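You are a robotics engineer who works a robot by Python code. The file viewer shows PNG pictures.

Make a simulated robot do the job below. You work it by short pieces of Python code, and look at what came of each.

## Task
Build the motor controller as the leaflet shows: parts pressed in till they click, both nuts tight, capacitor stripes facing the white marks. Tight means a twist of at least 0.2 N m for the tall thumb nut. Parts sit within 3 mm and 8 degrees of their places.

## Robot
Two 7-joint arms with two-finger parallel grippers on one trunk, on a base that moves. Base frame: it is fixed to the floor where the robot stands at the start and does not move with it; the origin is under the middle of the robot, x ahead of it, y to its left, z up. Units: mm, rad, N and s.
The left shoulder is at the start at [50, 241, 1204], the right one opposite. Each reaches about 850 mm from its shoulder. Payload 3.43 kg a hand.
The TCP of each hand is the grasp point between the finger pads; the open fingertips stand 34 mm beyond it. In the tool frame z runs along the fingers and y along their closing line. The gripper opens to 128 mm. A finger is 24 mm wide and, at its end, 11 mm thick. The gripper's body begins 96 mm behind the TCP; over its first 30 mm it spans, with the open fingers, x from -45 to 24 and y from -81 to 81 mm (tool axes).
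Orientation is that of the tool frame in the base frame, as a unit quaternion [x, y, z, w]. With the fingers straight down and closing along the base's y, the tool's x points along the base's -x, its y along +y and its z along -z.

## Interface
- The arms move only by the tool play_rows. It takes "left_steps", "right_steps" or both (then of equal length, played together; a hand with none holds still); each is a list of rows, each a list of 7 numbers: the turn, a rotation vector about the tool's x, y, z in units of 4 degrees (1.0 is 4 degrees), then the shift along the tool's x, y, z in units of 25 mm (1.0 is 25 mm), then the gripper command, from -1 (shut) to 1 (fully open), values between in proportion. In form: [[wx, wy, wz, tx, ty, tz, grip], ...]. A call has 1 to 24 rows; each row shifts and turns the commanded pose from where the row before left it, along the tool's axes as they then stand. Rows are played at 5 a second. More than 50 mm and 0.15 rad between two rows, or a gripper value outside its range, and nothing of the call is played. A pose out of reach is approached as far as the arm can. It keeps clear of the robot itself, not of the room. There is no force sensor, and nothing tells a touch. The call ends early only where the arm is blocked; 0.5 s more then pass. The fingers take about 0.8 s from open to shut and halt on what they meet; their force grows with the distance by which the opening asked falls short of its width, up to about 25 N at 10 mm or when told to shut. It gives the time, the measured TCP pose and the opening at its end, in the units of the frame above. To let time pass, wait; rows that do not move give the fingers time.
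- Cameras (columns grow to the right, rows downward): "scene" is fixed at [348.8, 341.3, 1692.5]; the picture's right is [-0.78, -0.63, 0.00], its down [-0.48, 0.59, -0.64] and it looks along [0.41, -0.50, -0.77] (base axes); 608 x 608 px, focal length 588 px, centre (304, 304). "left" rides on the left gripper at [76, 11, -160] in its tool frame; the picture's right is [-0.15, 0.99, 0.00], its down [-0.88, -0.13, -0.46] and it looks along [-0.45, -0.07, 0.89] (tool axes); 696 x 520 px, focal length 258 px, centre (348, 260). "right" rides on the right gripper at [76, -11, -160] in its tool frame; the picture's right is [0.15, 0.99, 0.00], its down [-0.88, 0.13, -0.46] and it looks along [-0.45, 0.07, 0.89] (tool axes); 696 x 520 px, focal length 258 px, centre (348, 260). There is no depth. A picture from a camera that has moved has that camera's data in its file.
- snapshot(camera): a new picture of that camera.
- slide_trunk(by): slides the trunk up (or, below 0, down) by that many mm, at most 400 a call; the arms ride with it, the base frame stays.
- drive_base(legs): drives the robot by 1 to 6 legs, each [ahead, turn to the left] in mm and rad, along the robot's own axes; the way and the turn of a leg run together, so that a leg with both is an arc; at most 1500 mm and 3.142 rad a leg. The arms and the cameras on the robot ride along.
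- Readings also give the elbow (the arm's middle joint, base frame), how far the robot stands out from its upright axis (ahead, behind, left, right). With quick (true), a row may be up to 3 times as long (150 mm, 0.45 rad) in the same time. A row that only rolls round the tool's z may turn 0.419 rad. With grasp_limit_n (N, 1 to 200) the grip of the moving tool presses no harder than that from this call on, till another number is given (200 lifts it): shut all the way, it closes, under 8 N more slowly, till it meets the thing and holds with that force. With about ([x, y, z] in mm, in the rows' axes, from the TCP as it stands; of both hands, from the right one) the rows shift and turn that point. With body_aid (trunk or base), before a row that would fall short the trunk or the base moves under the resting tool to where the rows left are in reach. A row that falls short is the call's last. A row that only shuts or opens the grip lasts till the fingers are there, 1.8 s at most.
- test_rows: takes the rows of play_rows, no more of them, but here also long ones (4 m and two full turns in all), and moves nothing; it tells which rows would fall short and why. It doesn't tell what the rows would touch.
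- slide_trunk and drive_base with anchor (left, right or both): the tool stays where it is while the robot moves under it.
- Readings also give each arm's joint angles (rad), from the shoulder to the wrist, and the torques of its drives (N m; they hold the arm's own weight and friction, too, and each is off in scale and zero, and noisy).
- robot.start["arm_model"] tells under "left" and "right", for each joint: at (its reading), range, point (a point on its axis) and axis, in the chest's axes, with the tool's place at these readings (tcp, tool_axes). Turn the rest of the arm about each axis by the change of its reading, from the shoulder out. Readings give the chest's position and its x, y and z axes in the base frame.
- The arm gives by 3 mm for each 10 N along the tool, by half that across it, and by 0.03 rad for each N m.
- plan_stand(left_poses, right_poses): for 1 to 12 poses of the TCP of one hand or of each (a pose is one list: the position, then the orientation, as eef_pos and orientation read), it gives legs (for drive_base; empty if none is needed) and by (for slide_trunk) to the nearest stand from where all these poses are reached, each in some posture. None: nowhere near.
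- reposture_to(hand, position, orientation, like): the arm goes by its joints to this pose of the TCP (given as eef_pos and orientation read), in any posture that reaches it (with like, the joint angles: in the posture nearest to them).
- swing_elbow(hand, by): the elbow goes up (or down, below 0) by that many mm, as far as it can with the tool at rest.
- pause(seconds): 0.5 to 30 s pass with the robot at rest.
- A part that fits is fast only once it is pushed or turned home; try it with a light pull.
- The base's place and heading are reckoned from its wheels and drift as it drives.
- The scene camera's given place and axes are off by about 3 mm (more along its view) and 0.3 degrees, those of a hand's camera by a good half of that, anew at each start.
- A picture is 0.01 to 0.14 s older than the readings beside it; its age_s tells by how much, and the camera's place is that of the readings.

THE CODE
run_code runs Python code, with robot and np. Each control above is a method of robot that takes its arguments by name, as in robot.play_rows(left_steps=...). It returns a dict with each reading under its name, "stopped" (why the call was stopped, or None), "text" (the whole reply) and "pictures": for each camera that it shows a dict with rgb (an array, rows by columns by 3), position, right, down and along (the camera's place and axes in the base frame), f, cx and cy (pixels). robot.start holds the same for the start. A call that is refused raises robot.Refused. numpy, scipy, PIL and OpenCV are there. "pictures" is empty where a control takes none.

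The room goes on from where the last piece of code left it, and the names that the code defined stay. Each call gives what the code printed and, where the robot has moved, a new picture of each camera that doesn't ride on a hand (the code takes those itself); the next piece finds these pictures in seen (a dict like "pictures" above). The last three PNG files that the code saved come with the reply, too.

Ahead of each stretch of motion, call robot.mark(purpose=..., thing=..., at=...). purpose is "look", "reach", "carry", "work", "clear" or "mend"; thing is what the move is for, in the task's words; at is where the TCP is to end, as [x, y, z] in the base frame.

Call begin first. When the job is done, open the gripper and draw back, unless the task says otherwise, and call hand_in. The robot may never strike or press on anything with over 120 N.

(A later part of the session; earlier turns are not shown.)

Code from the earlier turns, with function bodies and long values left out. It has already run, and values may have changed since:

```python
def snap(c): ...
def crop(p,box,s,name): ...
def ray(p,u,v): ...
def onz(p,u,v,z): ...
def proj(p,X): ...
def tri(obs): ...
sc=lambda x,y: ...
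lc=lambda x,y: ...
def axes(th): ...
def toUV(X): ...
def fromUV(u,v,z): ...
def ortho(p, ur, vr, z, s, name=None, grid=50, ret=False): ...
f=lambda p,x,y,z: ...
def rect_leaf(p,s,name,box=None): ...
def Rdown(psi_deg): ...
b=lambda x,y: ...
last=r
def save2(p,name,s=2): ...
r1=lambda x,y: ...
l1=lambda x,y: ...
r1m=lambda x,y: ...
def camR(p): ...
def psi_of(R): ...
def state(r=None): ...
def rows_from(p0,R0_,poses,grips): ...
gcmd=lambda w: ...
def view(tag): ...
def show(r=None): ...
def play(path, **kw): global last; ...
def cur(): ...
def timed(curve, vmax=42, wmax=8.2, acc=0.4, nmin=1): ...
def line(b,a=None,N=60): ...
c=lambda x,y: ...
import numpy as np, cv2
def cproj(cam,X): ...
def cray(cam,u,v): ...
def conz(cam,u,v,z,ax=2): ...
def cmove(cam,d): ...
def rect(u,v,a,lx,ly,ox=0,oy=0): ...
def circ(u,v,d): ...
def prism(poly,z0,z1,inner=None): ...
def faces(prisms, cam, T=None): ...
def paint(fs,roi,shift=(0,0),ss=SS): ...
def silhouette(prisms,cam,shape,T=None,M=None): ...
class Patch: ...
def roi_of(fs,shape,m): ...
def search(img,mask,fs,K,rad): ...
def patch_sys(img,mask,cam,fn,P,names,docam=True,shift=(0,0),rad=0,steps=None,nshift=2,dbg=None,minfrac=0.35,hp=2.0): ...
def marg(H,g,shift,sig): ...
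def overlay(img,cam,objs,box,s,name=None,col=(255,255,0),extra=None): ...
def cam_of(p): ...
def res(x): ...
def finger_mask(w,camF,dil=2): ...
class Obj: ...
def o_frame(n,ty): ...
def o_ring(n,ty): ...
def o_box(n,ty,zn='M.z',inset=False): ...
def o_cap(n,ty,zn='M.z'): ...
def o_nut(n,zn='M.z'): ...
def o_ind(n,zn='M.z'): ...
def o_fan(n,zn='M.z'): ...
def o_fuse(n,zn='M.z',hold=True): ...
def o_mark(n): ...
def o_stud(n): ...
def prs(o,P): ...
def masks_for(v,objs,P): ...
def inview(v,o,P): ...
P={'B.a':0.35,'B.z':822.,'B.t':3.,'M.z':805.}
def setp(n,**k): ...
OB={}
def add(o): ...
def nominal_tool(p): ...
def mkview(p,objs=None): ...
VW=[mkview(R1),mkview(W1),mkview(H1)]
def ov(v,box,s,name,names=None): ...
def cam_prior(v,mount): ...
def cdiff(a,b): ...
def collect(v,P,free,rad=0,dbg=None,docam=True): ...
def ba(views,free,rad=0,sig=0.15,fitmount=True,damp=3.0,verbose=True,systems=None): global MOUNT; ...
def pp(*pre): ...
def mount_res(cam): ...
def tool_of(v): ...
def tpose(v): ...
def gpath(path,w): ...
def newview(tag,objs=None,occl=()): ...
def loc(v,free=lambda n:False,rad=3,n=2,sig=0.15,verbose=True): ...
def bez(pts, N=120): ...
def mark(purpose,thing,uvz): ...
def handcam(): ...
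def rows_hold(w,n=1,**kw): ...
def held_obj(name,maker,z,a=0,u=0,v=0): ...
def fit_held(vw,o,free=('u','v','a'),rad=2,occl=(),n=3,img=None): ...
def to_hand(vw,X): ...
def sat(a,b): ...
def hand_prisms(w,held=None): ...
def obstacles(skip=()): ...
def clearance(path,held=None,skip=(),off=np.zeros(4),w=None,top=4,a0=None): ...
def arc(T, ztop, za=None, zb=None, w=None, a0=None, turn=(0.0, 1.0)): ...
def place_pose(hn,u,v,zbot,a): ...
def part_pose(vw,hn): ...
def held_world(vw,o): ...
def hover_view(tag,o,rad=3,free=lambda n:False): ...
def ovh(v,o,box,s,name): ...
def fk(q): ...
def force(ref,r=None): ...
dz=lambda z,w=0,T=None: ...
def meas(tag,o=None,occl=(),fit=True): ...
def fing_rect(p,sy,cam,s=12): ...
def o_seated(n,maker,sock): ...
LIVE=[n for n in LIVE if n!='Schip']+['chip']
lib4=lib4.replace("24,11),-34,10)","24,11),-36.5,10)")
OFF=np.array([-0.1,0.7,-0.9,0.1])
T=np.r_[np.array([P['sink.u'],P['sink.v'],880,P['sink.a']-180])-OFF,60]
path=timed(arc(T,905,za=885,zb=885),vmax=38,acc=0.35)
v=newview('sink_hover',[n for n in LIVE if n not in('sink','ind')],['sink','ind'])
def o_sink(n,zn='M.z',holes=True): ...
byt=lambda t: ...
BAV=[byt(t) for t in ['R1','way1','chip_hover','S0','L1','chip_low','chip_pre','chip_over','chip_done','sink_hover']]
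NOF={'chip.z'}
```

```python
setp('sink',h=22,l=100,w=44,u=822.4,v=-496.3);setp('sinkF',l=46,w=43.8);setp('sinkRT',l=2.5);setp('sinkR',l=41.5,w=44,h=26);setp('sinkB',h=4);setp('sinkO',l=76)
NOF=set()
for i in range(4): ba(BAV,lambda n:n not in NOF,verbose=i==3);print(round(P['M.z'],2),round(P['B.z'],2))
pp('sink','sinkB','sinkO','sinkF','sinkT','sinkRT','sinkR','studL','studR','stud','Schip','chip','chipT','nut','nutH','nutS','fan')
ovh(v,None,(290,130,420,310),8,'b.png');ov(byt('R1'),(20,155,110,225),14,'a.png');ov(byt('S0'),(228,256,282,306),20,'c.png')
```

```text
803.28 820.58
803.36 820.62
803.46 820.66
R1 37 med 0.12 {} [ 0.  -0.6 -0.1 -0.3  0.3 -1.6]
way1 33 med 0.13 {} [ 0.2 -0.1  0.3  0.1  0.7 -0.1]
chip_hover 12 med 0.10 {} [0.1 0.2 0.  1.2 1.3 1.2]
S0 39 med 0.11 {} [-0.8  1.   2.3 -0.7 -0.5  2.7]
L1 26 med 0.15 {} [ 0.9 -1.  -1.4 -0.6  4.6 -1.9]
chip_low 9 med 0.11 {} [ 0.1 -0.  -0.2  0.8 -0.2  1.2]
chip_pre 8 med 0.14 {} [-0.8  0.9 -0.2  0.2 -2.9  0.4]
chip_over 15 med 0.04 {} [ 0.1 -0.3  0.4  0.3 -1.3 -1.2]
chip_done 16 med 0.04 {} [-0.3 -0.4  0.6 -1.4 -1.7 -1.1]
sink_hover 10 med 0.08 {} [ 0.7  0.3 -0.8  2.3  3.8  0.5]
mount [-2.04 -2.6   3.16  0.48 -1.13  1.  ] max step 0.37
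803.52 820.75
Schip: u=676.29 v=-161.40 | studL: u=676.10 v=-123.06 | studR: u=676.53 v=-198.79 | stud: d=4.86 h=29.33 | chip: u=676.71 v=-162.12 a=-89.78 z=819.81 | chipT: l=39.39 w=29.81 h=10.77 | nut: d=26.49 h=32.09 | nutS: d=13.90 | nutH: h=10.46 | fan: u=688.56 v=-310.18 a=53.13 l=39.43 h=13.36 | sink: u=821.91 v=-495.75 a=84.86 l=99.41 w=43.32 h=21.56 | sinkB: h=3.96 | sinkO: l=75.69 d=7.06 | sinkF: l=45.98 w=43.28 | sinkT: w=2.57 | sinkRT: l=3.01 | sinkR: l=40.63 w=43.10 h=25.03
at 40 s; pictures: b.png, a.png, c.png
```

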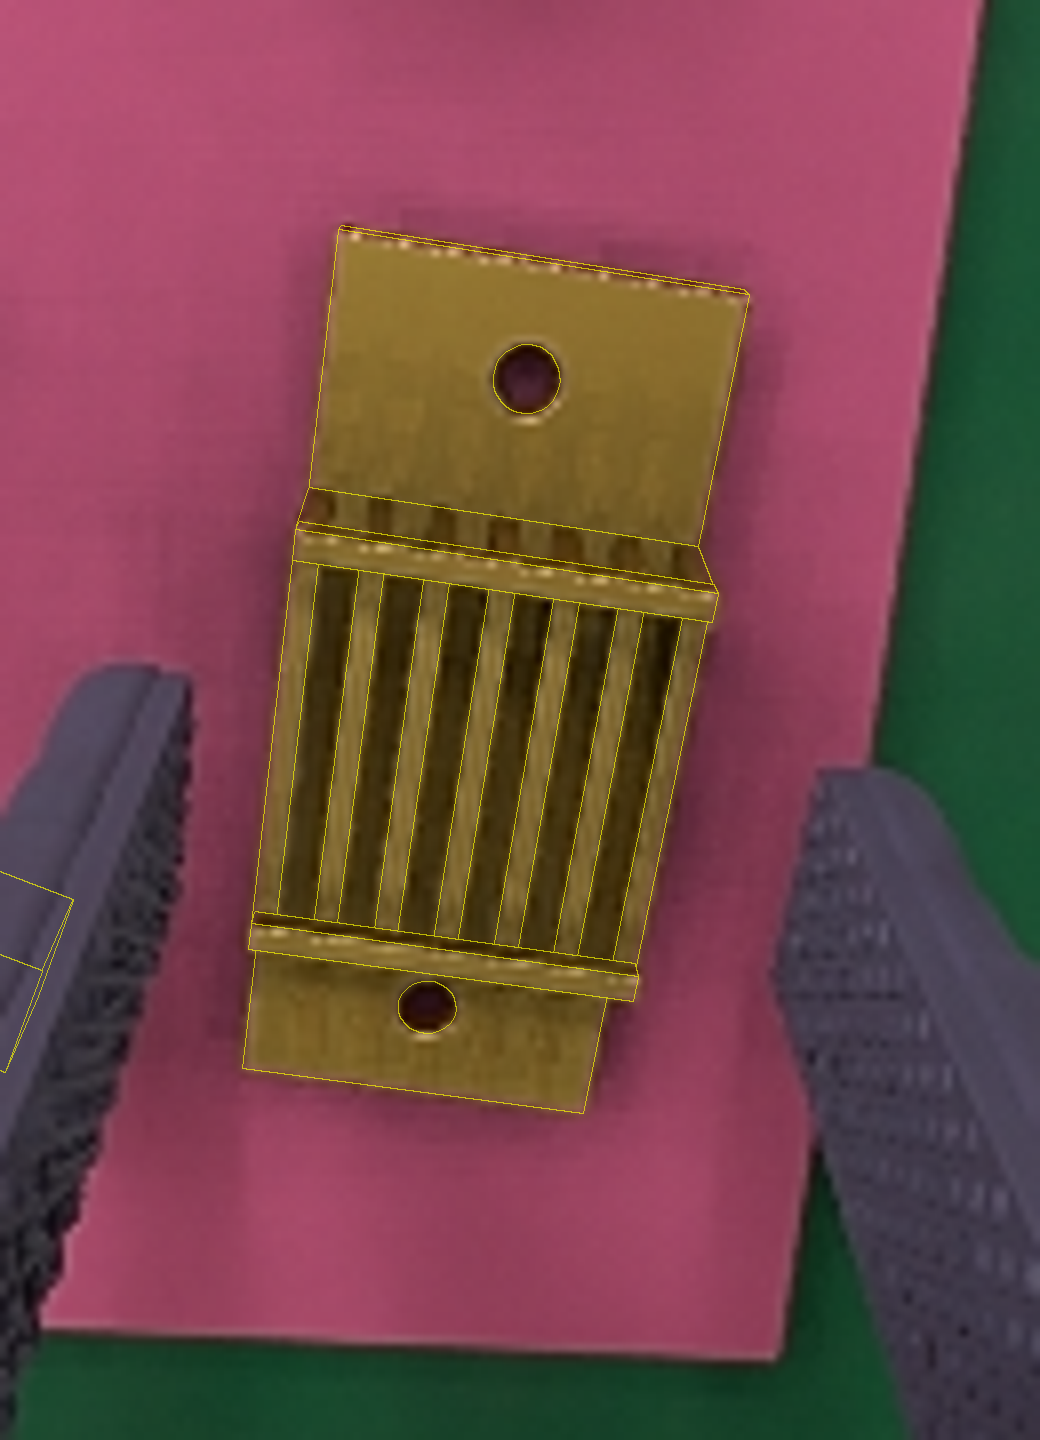

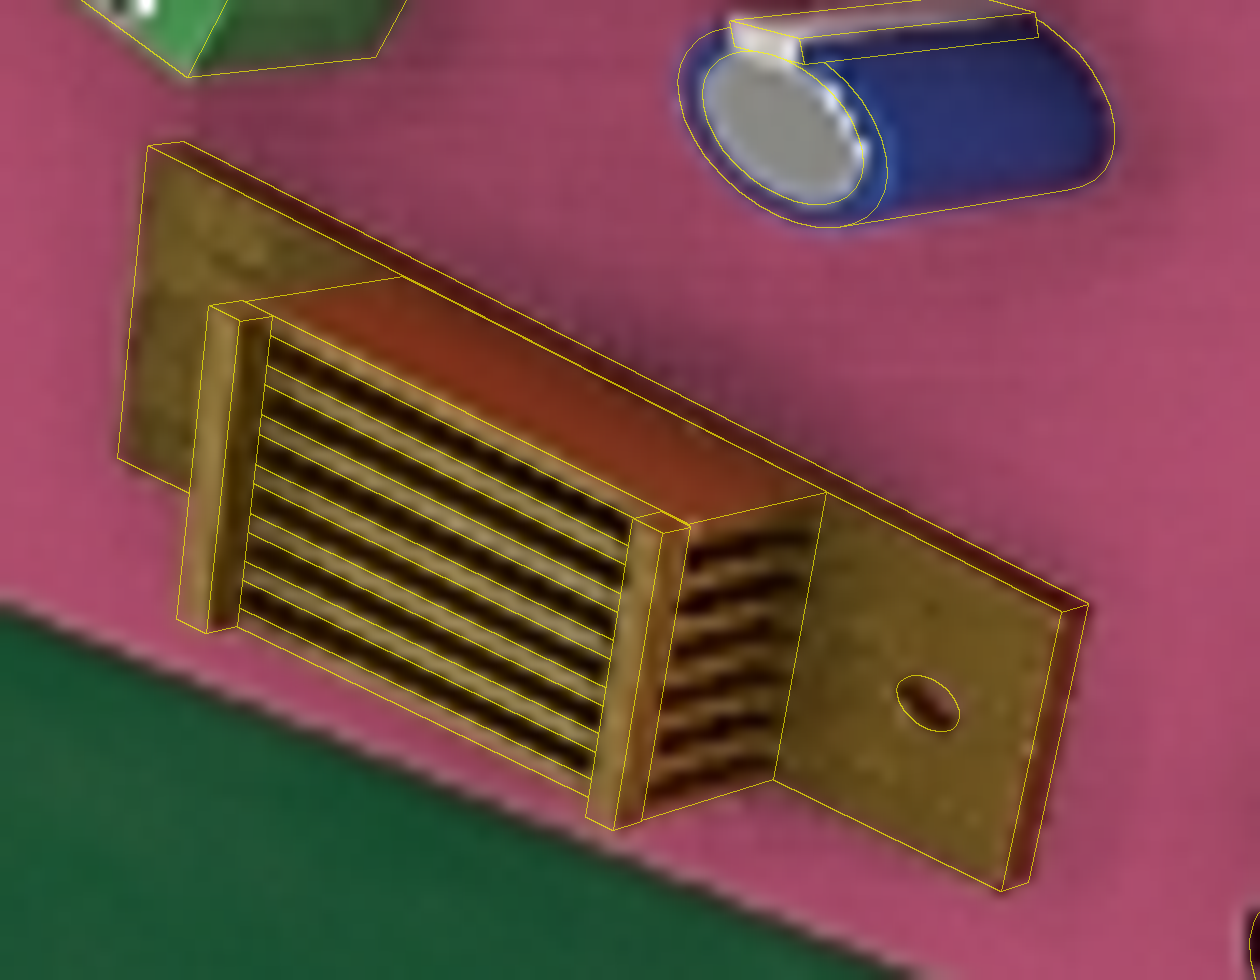

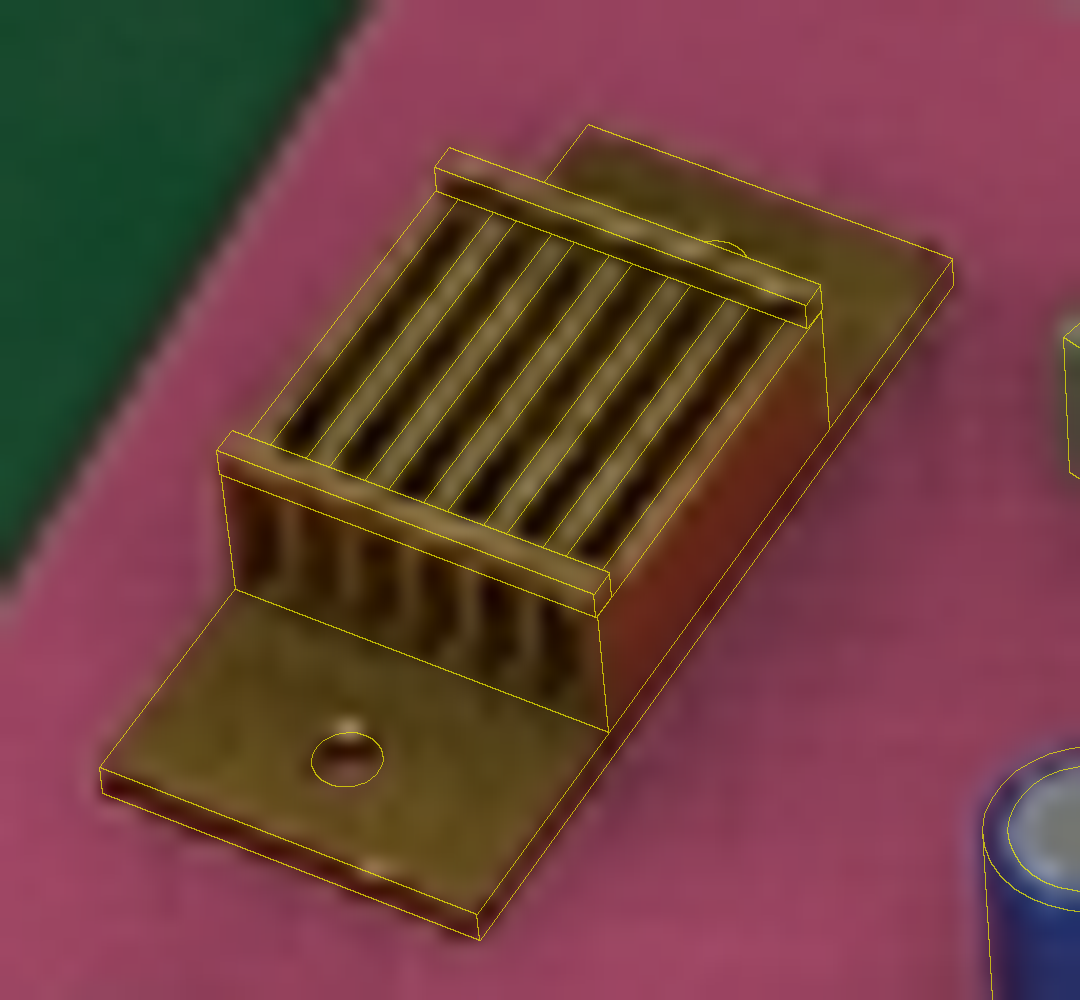

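```python
def toff(v): c=v['p']['cmd'];return tpose(v)[0]-np.r_[c['uv'],c['psi']]
def descend(T,w,vmax=14):
    c0=cur();T=np.r_[T[:4],w];mid=T.copy();mid[2]=c0[2]-0.35*(c0[2]-T[2])
    return gpath(timed(bez([c0,mid,T]),vmax=vmax,acc=0.55),w)
off=toff(v);print(off)
T=np.array([P['sink.u'],P['sink.v'],P['M.z']+43.5,P['sink.a']-180])-(off+OFF)/2
path=descend(T,60);clearance(path,off=off)
play(path)
v=newview('sink_pre',[n for n in LIVE if n!='ind'],['ind']);off=loc(v,lambda n:n in('sink.u','sink.v','sink.a'))
hz=to_hand(v,[P['sink.u'],P['sink.v'],P['M.z']]);print(hz);pp('sink')
if np.abs(hz[:2]).max()<2.5:
    rows_hold(0)
    v=newview('sink_grip',[n for n in LIVE if n not in('ind','sink')],['ind','sink']);off=loc(v)
    hz=to_hand(v,[P['sink.u'],P['sink.v'],P['M.z']])
    HO=held_obj('sink',lambda n,zn:o_sink(n,zn),hz[2],u=hz[0]);fit_held(v,HO)
    overlay(v['img'],handcam(),[HO.fn(P)],(290,130,420,310),8,'a.png')
```

```text
[ 0.103093    1.87632238 -2.03682039  0.30553598]
clear [('sink', (8.0, 'finger', 1)), ('t2', (20.7, 'finger', 3))]
t 40.8 tcp [ 822.6 -495.6  847.8] psi -94.93 tilt [-0.1  -0.06] w 60.1 elbow [ 536. -445. 1162.] chest z 1204.0 stop None
   q [1.23, 1.206, -1.52, 0.77, -1.459, 1.297, -1.59] tau [12.31, 6.73, 4.27, -1.03, -0.03, -0.26, -0.09]
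sink_pre 10 med 0.10 {} [ 0.3  0.3 -0.4  0.2  5.   0.1]
mount [-2.04 -2.6   3.16  0.49 -1.14  1.  ] max step 0.01
tool [ 821.72 -495.1   846.94  -95.04] tilt [-0.11  0.05] minus cmd [-0.18  1.94 -1.55  0.31]
[  0.69634487   0.32320058 -43.41365613]
sink: u=821.90 v=-495.78 a=84.88 l=99.41 w=43.32 h=21.56
t 41.8 tcp [ 822.6 -495.7  848. ] psi -95.18 tilt [ 0.16 -0.03] w 43.3 elbow [ 536. -445. 1162.] chest z 1203.9 stop None
   q [1.23, 1.206, -1.518, 0.768, -1.461, 1.297, -1.587] tau [12.14, 5.53, 4.22, -1.05, 0.03, -0.18, -0.05]
sink_grip 9 med 0.15 {} [ 0.1  0.3 -0.4  1.3  5.2 -0.9]
mount [-2.04 -2.6   3.16  0.49 -1.14  1.  ] 
tool [ 821.69 -495.08  847.27  -95.23] tilt [-0.11  0.04] minus cmd [-0.21  1.96 -1.22  0.11]
held hsink {'u': np.float64(0.77), 'v': np.float64(-0.09), 'z': -43.75, 'a': np.float64(-0.01)} sd [0.03 0.03 0.05] noise 9.9
at 42 s; pictures: scene, a.png
```

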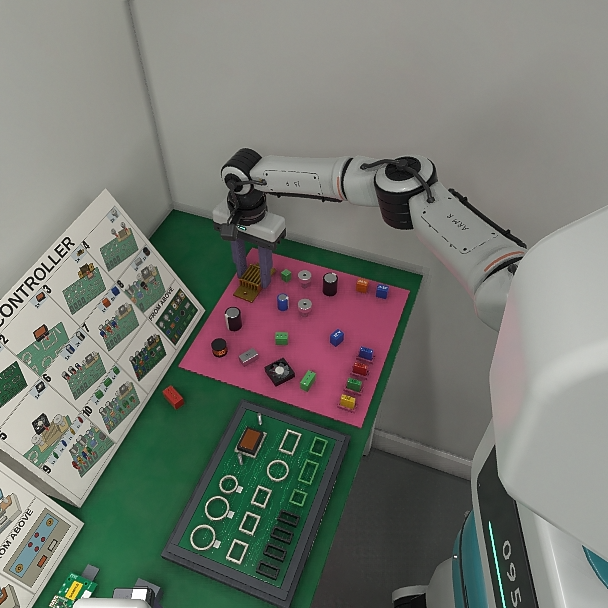

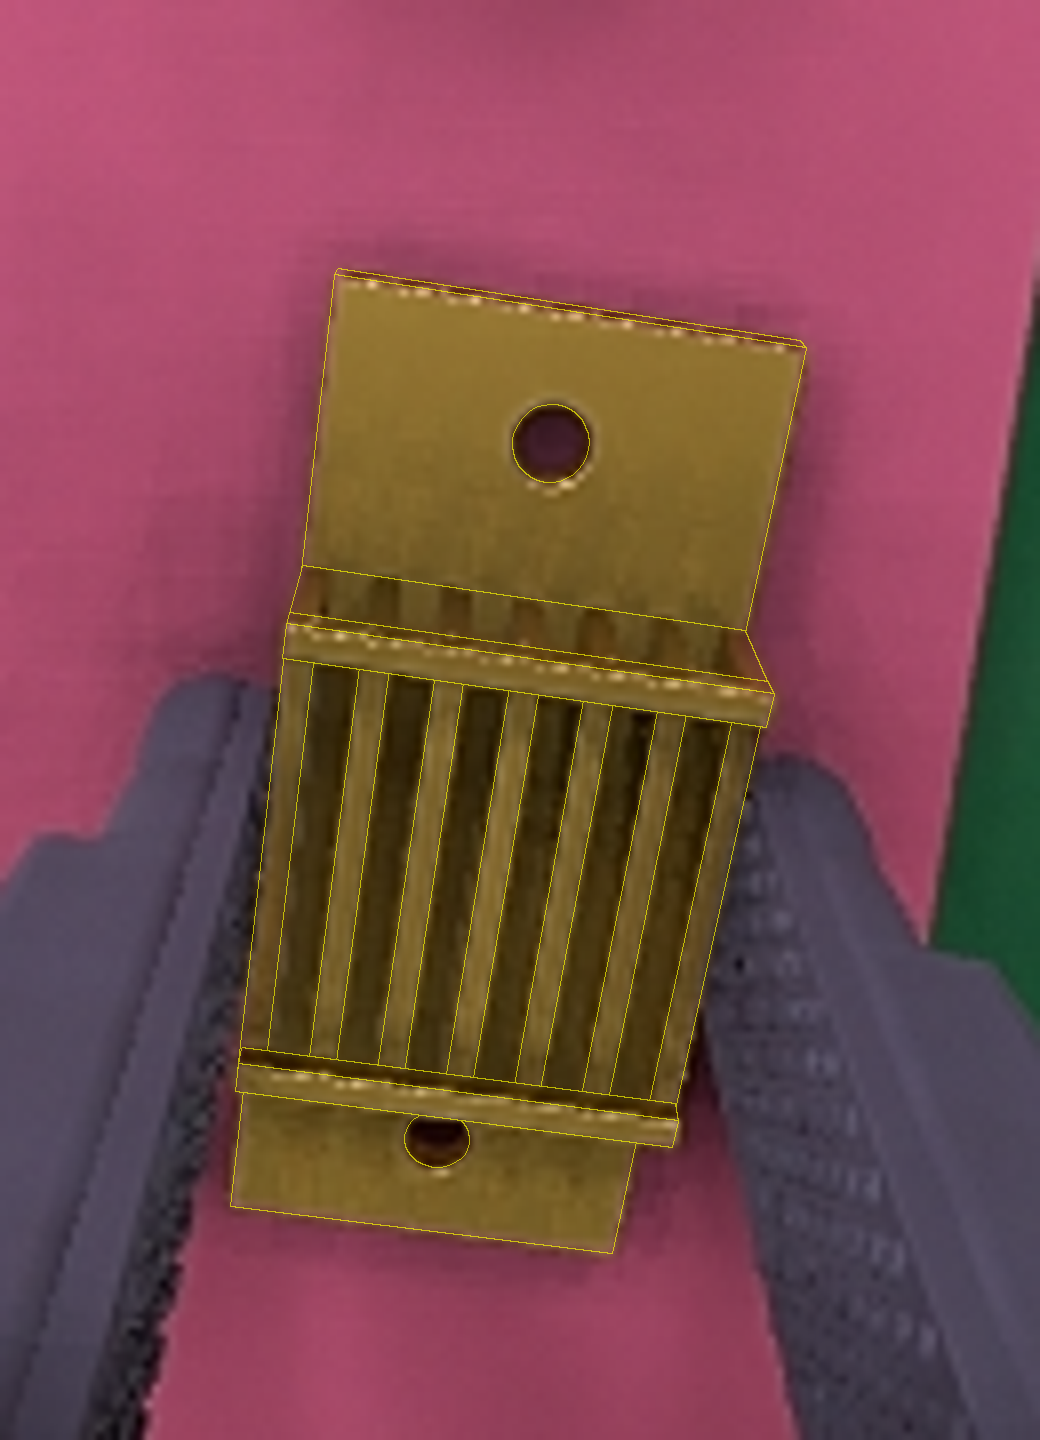

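```python
LIVE.remove('sink')
OFFB=np.array([0.2,1.0,-0.7,0.1])
su,sv=(P['studL.u']+P['studR.u'])/2,(P['studL.v']+P['studR.v'])/2
T=np.r_[place_pose('hsink',su,sv,P['B.z']+30+5,-90+P['B.a'])-OFFB,0]
path=timed(arc(T,920,za=880,zb=T[2]+3),vmax=34,acc=0.3)
clearance(path,HO,w=43.3,off=OFFB)
mark('carry','heat sink',[T[0],T[1],875])
play(path+[path[-1]])
v,off=hover_view('sink_over',HO)
fit_held(v,HO)
print('part',part_pose(v,'hsink').round(2),'target',su,sv)
ovh(v,HO,(280,110,430,310),7,'a.png')
```

```text
clear [('studL', (5.7, 'held', 16)), ('studR', (5.7, 'held', 16)), ('t2', (22.1, 'finger', 0)), ('capC', (49.7, 'held', 2))]
t 45.8 tcp [ 677.  -160.6  899.4] psi -89.61 tilt [ 0.16 -0.02] w 43.3 elbow [ 554. -429. 1174.] chest z 1204.4 stop None
   q [1.374, 1.15, -1.571, 2.002, -1.721, 1.442, -0.365] tau [13.25, 0.51, 6.75, 0.16, -0.04, -0.07, -0.01]
sink_over 13 med 0.03 {} [-0.6 -0.5  0.2 -1.6  1.8 -0.4]
mount [-2.04 -2.6   3.16  0.49 -1.14  1.  ] 
tool [ 675.34 -160.48  898.71  -89.76] tilt [ 0.07 -0.07] minus cmd [-0.86  0.68 -1.49 -0.03]
held hsink {'u': np.float64(0.77), 'v': np.float64(-0.06), 'z': -43.75, 'a': np.float64(-0.02)} sd [0.03 0.03 0.05] noise 15.5
part [ 675.34 -161.3   854.96  -89.78] target 676.3164015232583 -160.92455819632482
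at 46 s; pictures: scene, a.png
```

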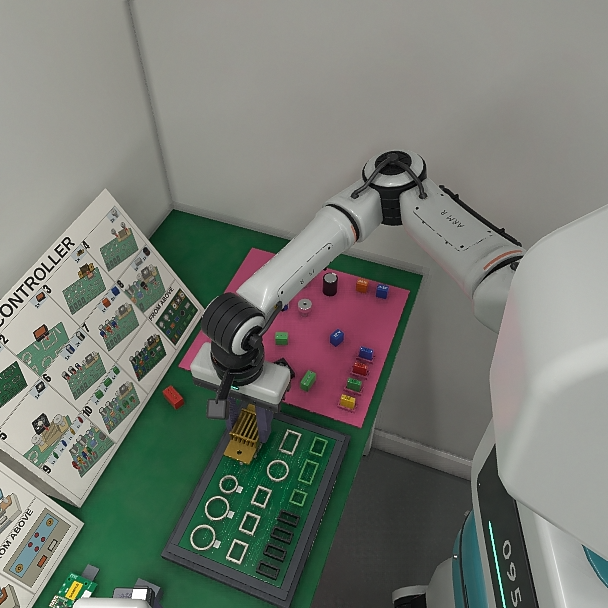

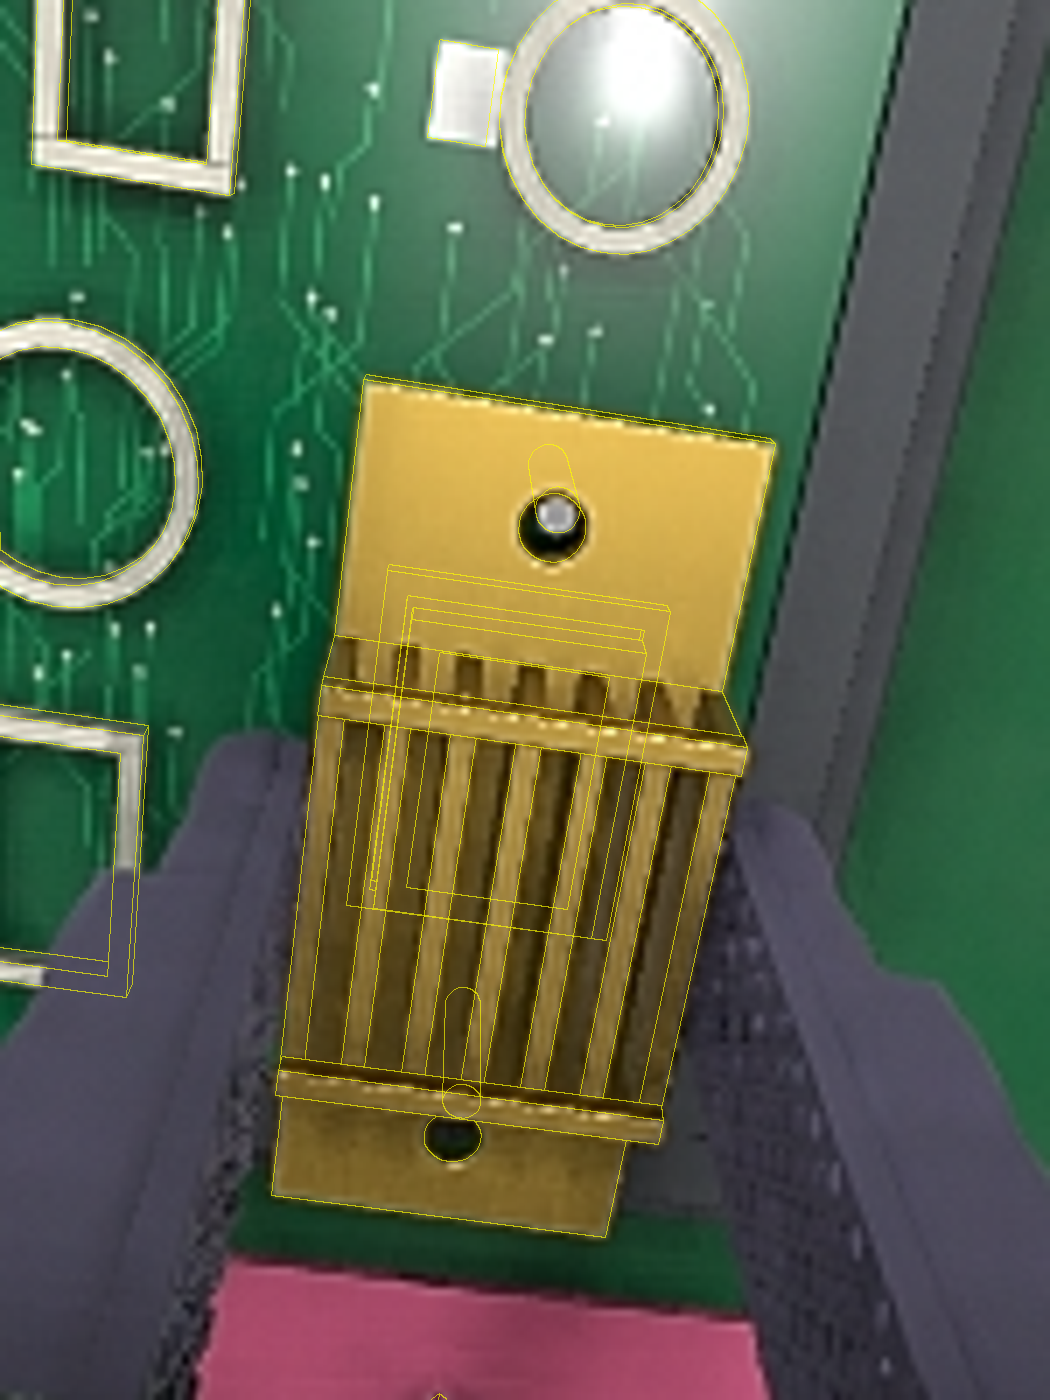

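```python
ref=last
pc=part_pose(v,'hsink');d=np.array([676.3,-161.25,844,-90+P['B.a']])-pc;print(d)
c0=cur();T=c0+np.r_[d,0];T[0]-=0.15
def at_z(T,z): x=T.copy();x[2]=z;return x
play([at_z(T,c0[2]-1.5),at_z(T,c0[2]-4),at_z(T,c0[2]-7.5),T]);force(ref)
v=meas('sink_on')
ovh(v,HO,(280,110,430,310),7,'a.png')
```

```text
[  0.96111423   0.05285701 -10.96052455   0.146567  ]
t 46.9 tcp [ 677.8 -159.4  888.4] psi -89.61 tilt [ 0.07 -0.09] w 43.3 elbow [ 552. -428. 1174.] chest z 1204.4 stop None
   q [1.353, 1.143, -1.58, 1.986, -1.74, 1.419, -0.368] tau [12.19, 1.0, 6.96, 0.07, -0.06, -0.27, -0.13]
force on part (U,V,Z) [ 0.5  0.2 -1.3] torque [0.12 0.04 0.11]
sink_on 13 med 0.05 {} [-0.5 -1.2 -0.4 -3.  -0.5 -0.4]
mount [-2.04 -2.6   3.16  0.49 -1.14  1.  ] 
tool [ 676.87 -160.59  888.06  -89.8 ] tilt [ 0.02 -0.17] minus cmd [-0.14  0.52 -1.17 -0.21]
held hsink {'u': np.float64(0.78), 'v': np.float64(-0.04), 'z': -43.75, 'a': np.float64(-0.02)} sd [0.03 0.02] noise 14.9
  part [ 676.85 -161.5   844.32  -89.81]
at 47 s; pictures: scene, a.png
```

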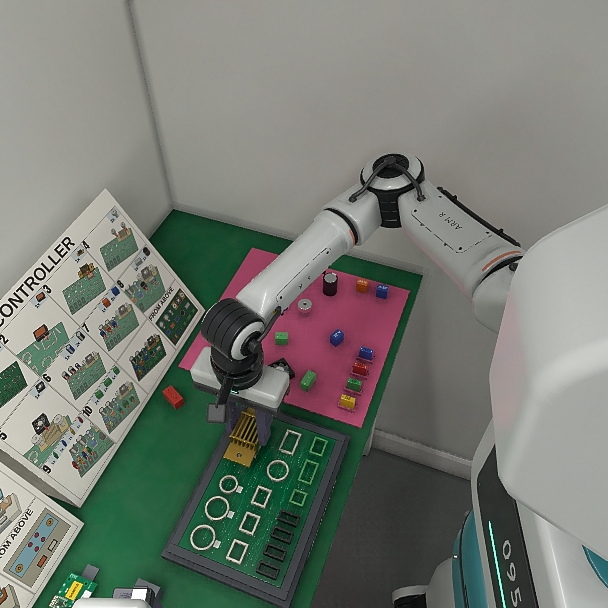

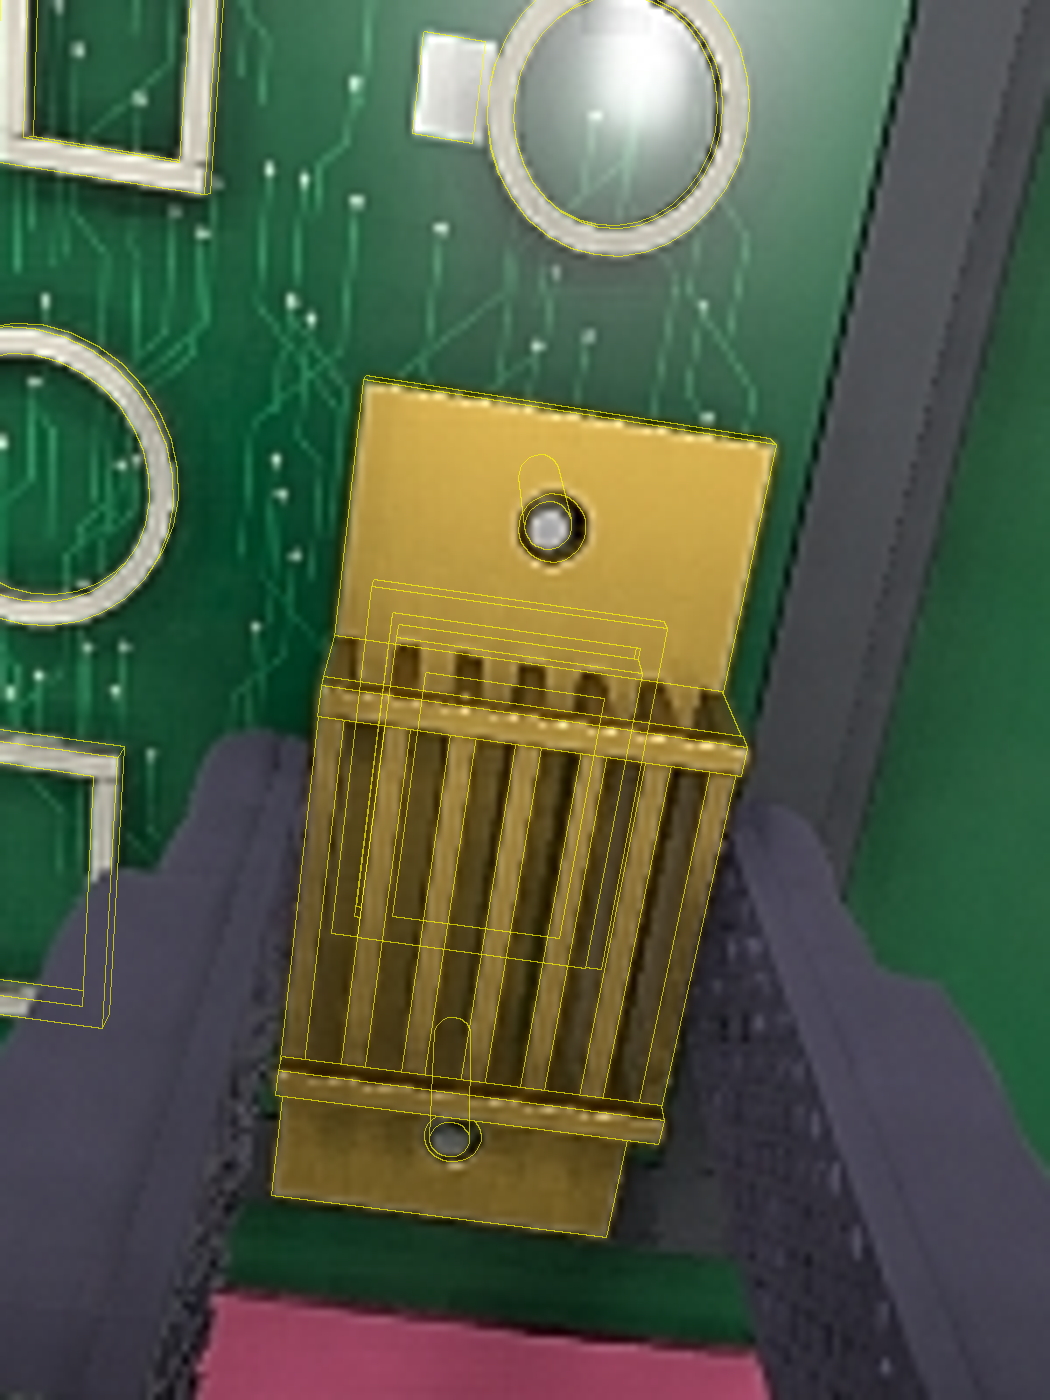

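```python
ref=last
pc=part_pose(v,'hsink');d=np.array([676.35,-161.3,830.8,-90+P['B.a']])-pc;d[[0,1,3]]*=0.8
Tseat=cur()+np.r_[d,0]
mark('work','heat sink',Tseat)
play([dz(10),dz(5.5),dz(2),dz(-0.5),dz(-3),dz(-5.5),dz(-8),dz(-8)]);force(ref)
v=meas('sink_press')
ovh(v,HO,(280,110,430,310),7,'a.png')
```

```text
t 48.6 tcp [ 677.8 -159.6  876.4] psi -89.20 tilt [ 0.23 -0.12] w 43.3 elbow [ 555. -427. 1168.] chest z 1204.5 stop None
   q [1.326, 1.133, -1.588, 1.97, -1.763, 1.395, -0.379] tau [4.97, -0.8, 0.77, -0.97, -0.29, -1.33, -0.09]
force on part (U,V,Z) [  2.2   3.9 -24.8] torque [-0.03 -0.06 -0.04]
sink_press 13 med 0.05 {} [-0.6 -0.4  1.1 -0.5  1.1  0.2]
mount [-2.04 -2.6   3.16  0.49 -1.14  1.  ] 
tool [ 676.43 -160.25  876.44  -89.31] tilt [ 0.15 -0.2 ] minus cmd [-0.18  0.69  8.72  0.13]
held hsink {'u': np.float64(0.78), 'v': np.float64(-0.06), 'z': -43.75, 'a': np.float64(-0.02)} sd [0.03 0.03] noise 14.7
  part [ 676.49 -161.19  832.69  -89.33]
at 49 s; pictures: scene, a.png
```

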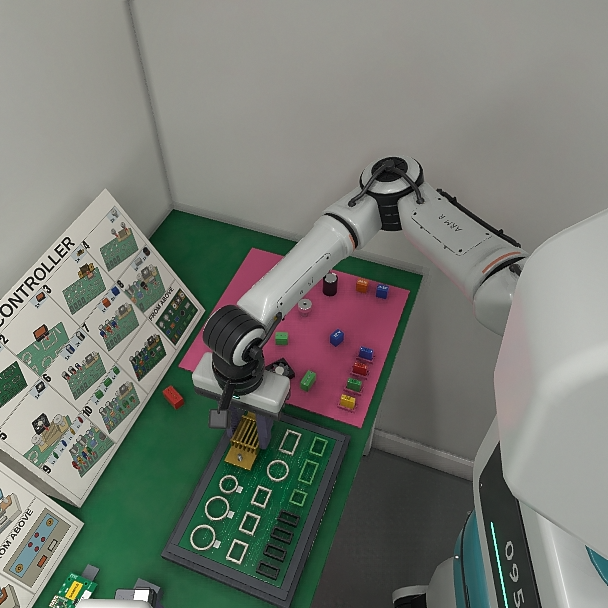

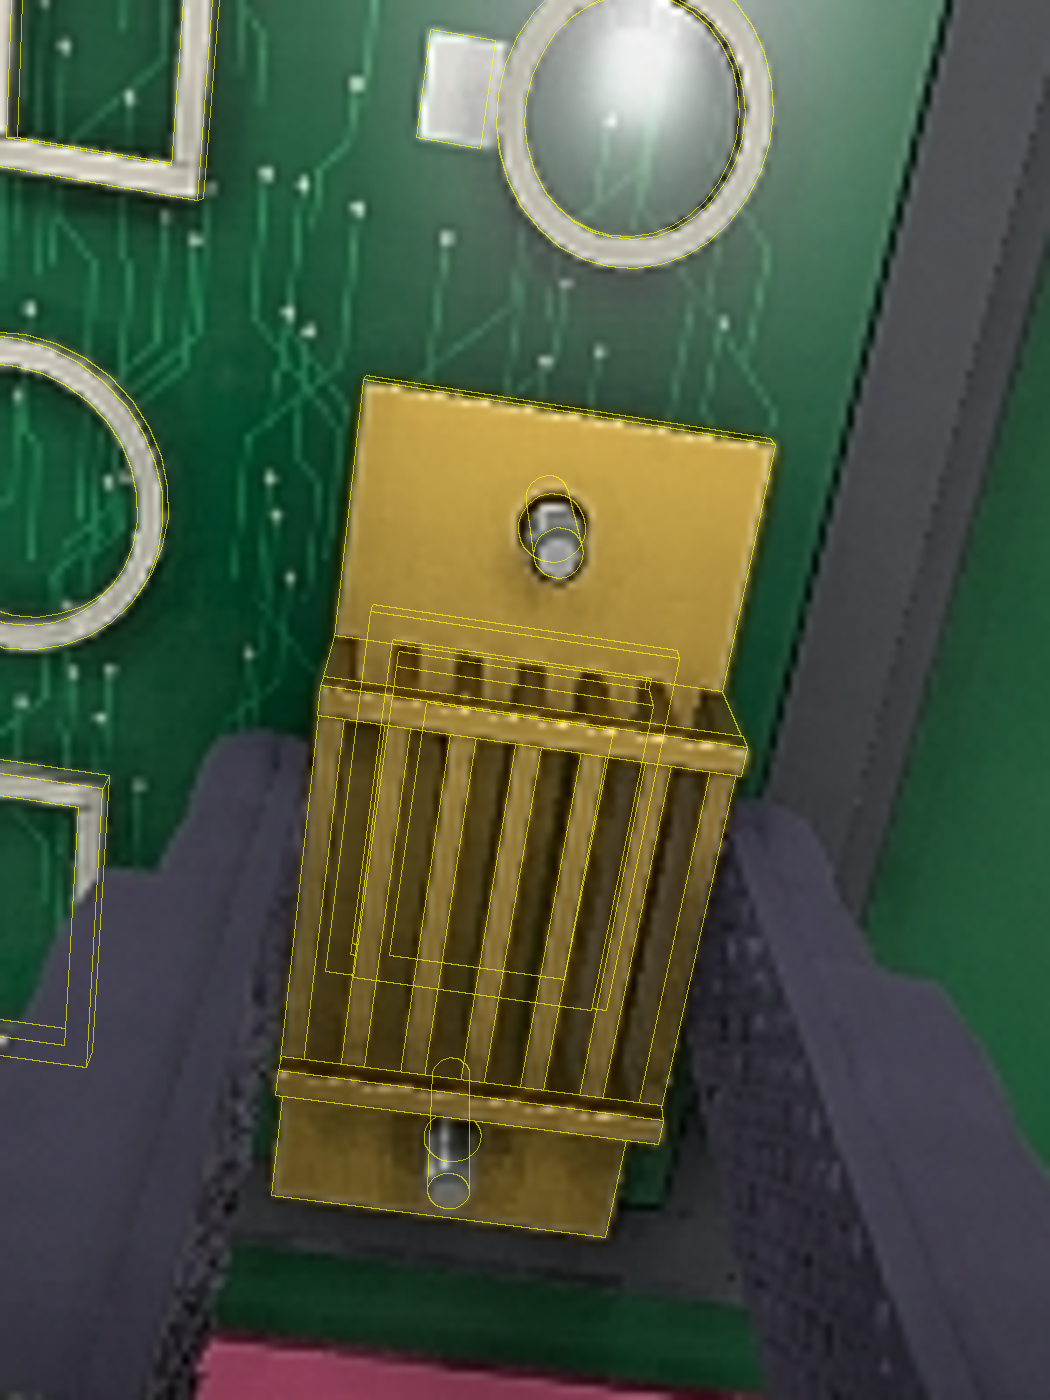

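```python
pc=part_pose(v,'hsink')
OB['sinkM']=o_sink('sinkM');setp('sinkM',u=P['sink.u'],v=P['sink.v'],a=P['sink.a'])
def retire(name):
    # older views keep a copy of the part at its place on the mat
    o=OB[name];old=name+'_m'
    keys=[k for k in P if k.split('.')[0]==name and k.split('.')[1] in 'uva']
    mp={k:old+'.'+k.split('.')[1] for k in keys}
    for k,k2 in mp.items(): P[k2]=P[k]
    def fn(P_,o=o,mp=mp):
        Q=dict(P_)
        for k,k2 in mp.items(): Q[k]=P_[k2]
        return o.fn(Q)
    OB[old]=Obj(old,fn,[mp.get(n,n) for n in o.names])
    for w_ in VW:
        w_['objs']=[old if n==name else n for n in w_['objs']];w_['occl']=[old if n==name else n for n in w_.get('occl',[])]
retire('sink')
setp('sink',u=pc[0],v=pc[1],a=pc[3],z=pc[2]-0.4);OB['sink']=o_sink('sink','sink.z',holes=False)
def o_stud2(n):
    return Obj(n+'T',lambda P:[prism(circ(P[n+'.u'],P[n+'.v'],P['stud.d']),P['sink.z']+4,P['B.z']+P['stud.h'])],[n+'.u',n+'.v','stud.d','stud.h'])
for n in('studL','studR'): OB[n+'T']=o_stud2(n)
LIVE=[n for n in LIVE if n not in('chip','studL','studR')]+['sink','studLT','studRT']
mark('clear','heat sink',dz(35))
rel=[dz(-4),dz(0),dz(1.5),dz(1.5,56),dz(1.5,56)]
T=np.r_[np.array([P['nutB.u'],P['nutB.v'],P['M.z']+32+35.5+12,-12])-OFF,44]
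c=arc(T,915,za=900,zb=885,a0=rel[-1]);c[:,4]=np.where(np.arange(len(c))<60,56,44)
path=timed(c,vmax=38,acc=0.35)
for x in path: x[4]=56 if x[4]>50 else 44
clearance(path,off=OFF,a0=rel[-1]);print(play(rel+path,test=True),len(rel+path))
```

```text
clear [('sink', (6.3, 'finger', 0)), ('nutB', (14.1, 'finger', 12)), ('Scan', (20.7, 'finger', 0)), ('Sind', (21.9, 'finger', 0))]
every row is in reach 18
at 49 s; pictures: scene
```

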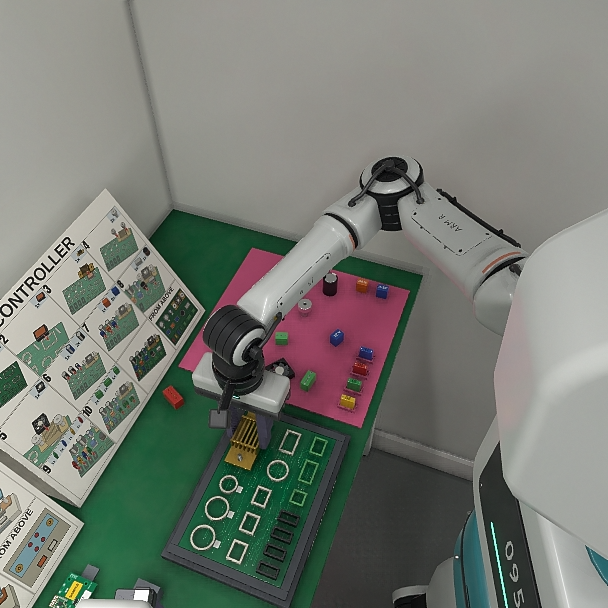

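```python
play(rel[:4])
mark('reach','thumb nut',[T[0],T[1],862])
play(path)
def mat_view(tag,target=None,excl=('ind',)):
    v=newview(tag,[n for n in LIVE if n not in excl],[n for n in excl if n in LIVE])
    ks=[target+'.'+k for k in 'uva' if target and target+'.'+k in P];old=[P[k] for k in ks]
    off=loc(v,lambda n:n in ks)
    if ks: print(target,[round(P[k],2) for k in ks],'moved',[round(P[k]-o,2) for k,o in zip(ks,old)],'seen' if target in v['sh'] else 'NOT SEEN')
    return v,off
v,off=mat_view('nutB_hover','nutB')
ovh(v,None,(0,0,696,400),2,'a.png');crop(v['p'],(310,180,400,270),12,'b.png')
```

```text
t 49.9 tcp [ 677.7 -159.5  876.8] psi -89.20 tilt [ 0.16 -0.02] w 56.0 elbow [ 552. -427. 1168.] chest z 1204.6 stop None
   q [1.326, 1.138, -1.585, 1.979, -1.763, 1.396, -0.375] tau [12.21, 2.54, 7.01, 0.03, -0.02, -0.22, -0.06]
t 53.0 tcp [ 697.  -455.4  884.5] psi -12.15 tilt [-0.19  0.17] w 44.2 elbow [ 417. -516. 1207.] chest z 1201.5 stop None
   q [1.251, 1.689, -1.548, 1.635, -1.552, 1.276, -2.637] tau [5.29, 5.0, 7.06, -0.58, -0.1, -0.16, -0.02]
nutB_hover 10 med 0.18 {'relB2': 0.8} [-0.9  0.8 -0.1 -0.6  2.6  1.1]
mount [-2.04 -2.6   3.16  0.49 -1.14  1.  ] max step 0.01
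tool [ 695.88 -453.86  883.57  -12.15] tilt [-0.17  0.01] minus cmd [-0.47  1.53 -0.35 -0.05]
nutB [np.float64(696.27), np.float64(-454.54)] moved [np.float64(0.02), np.float64(0.15)] seen
at 53 s; pictures: scene, a.png, b.png
```

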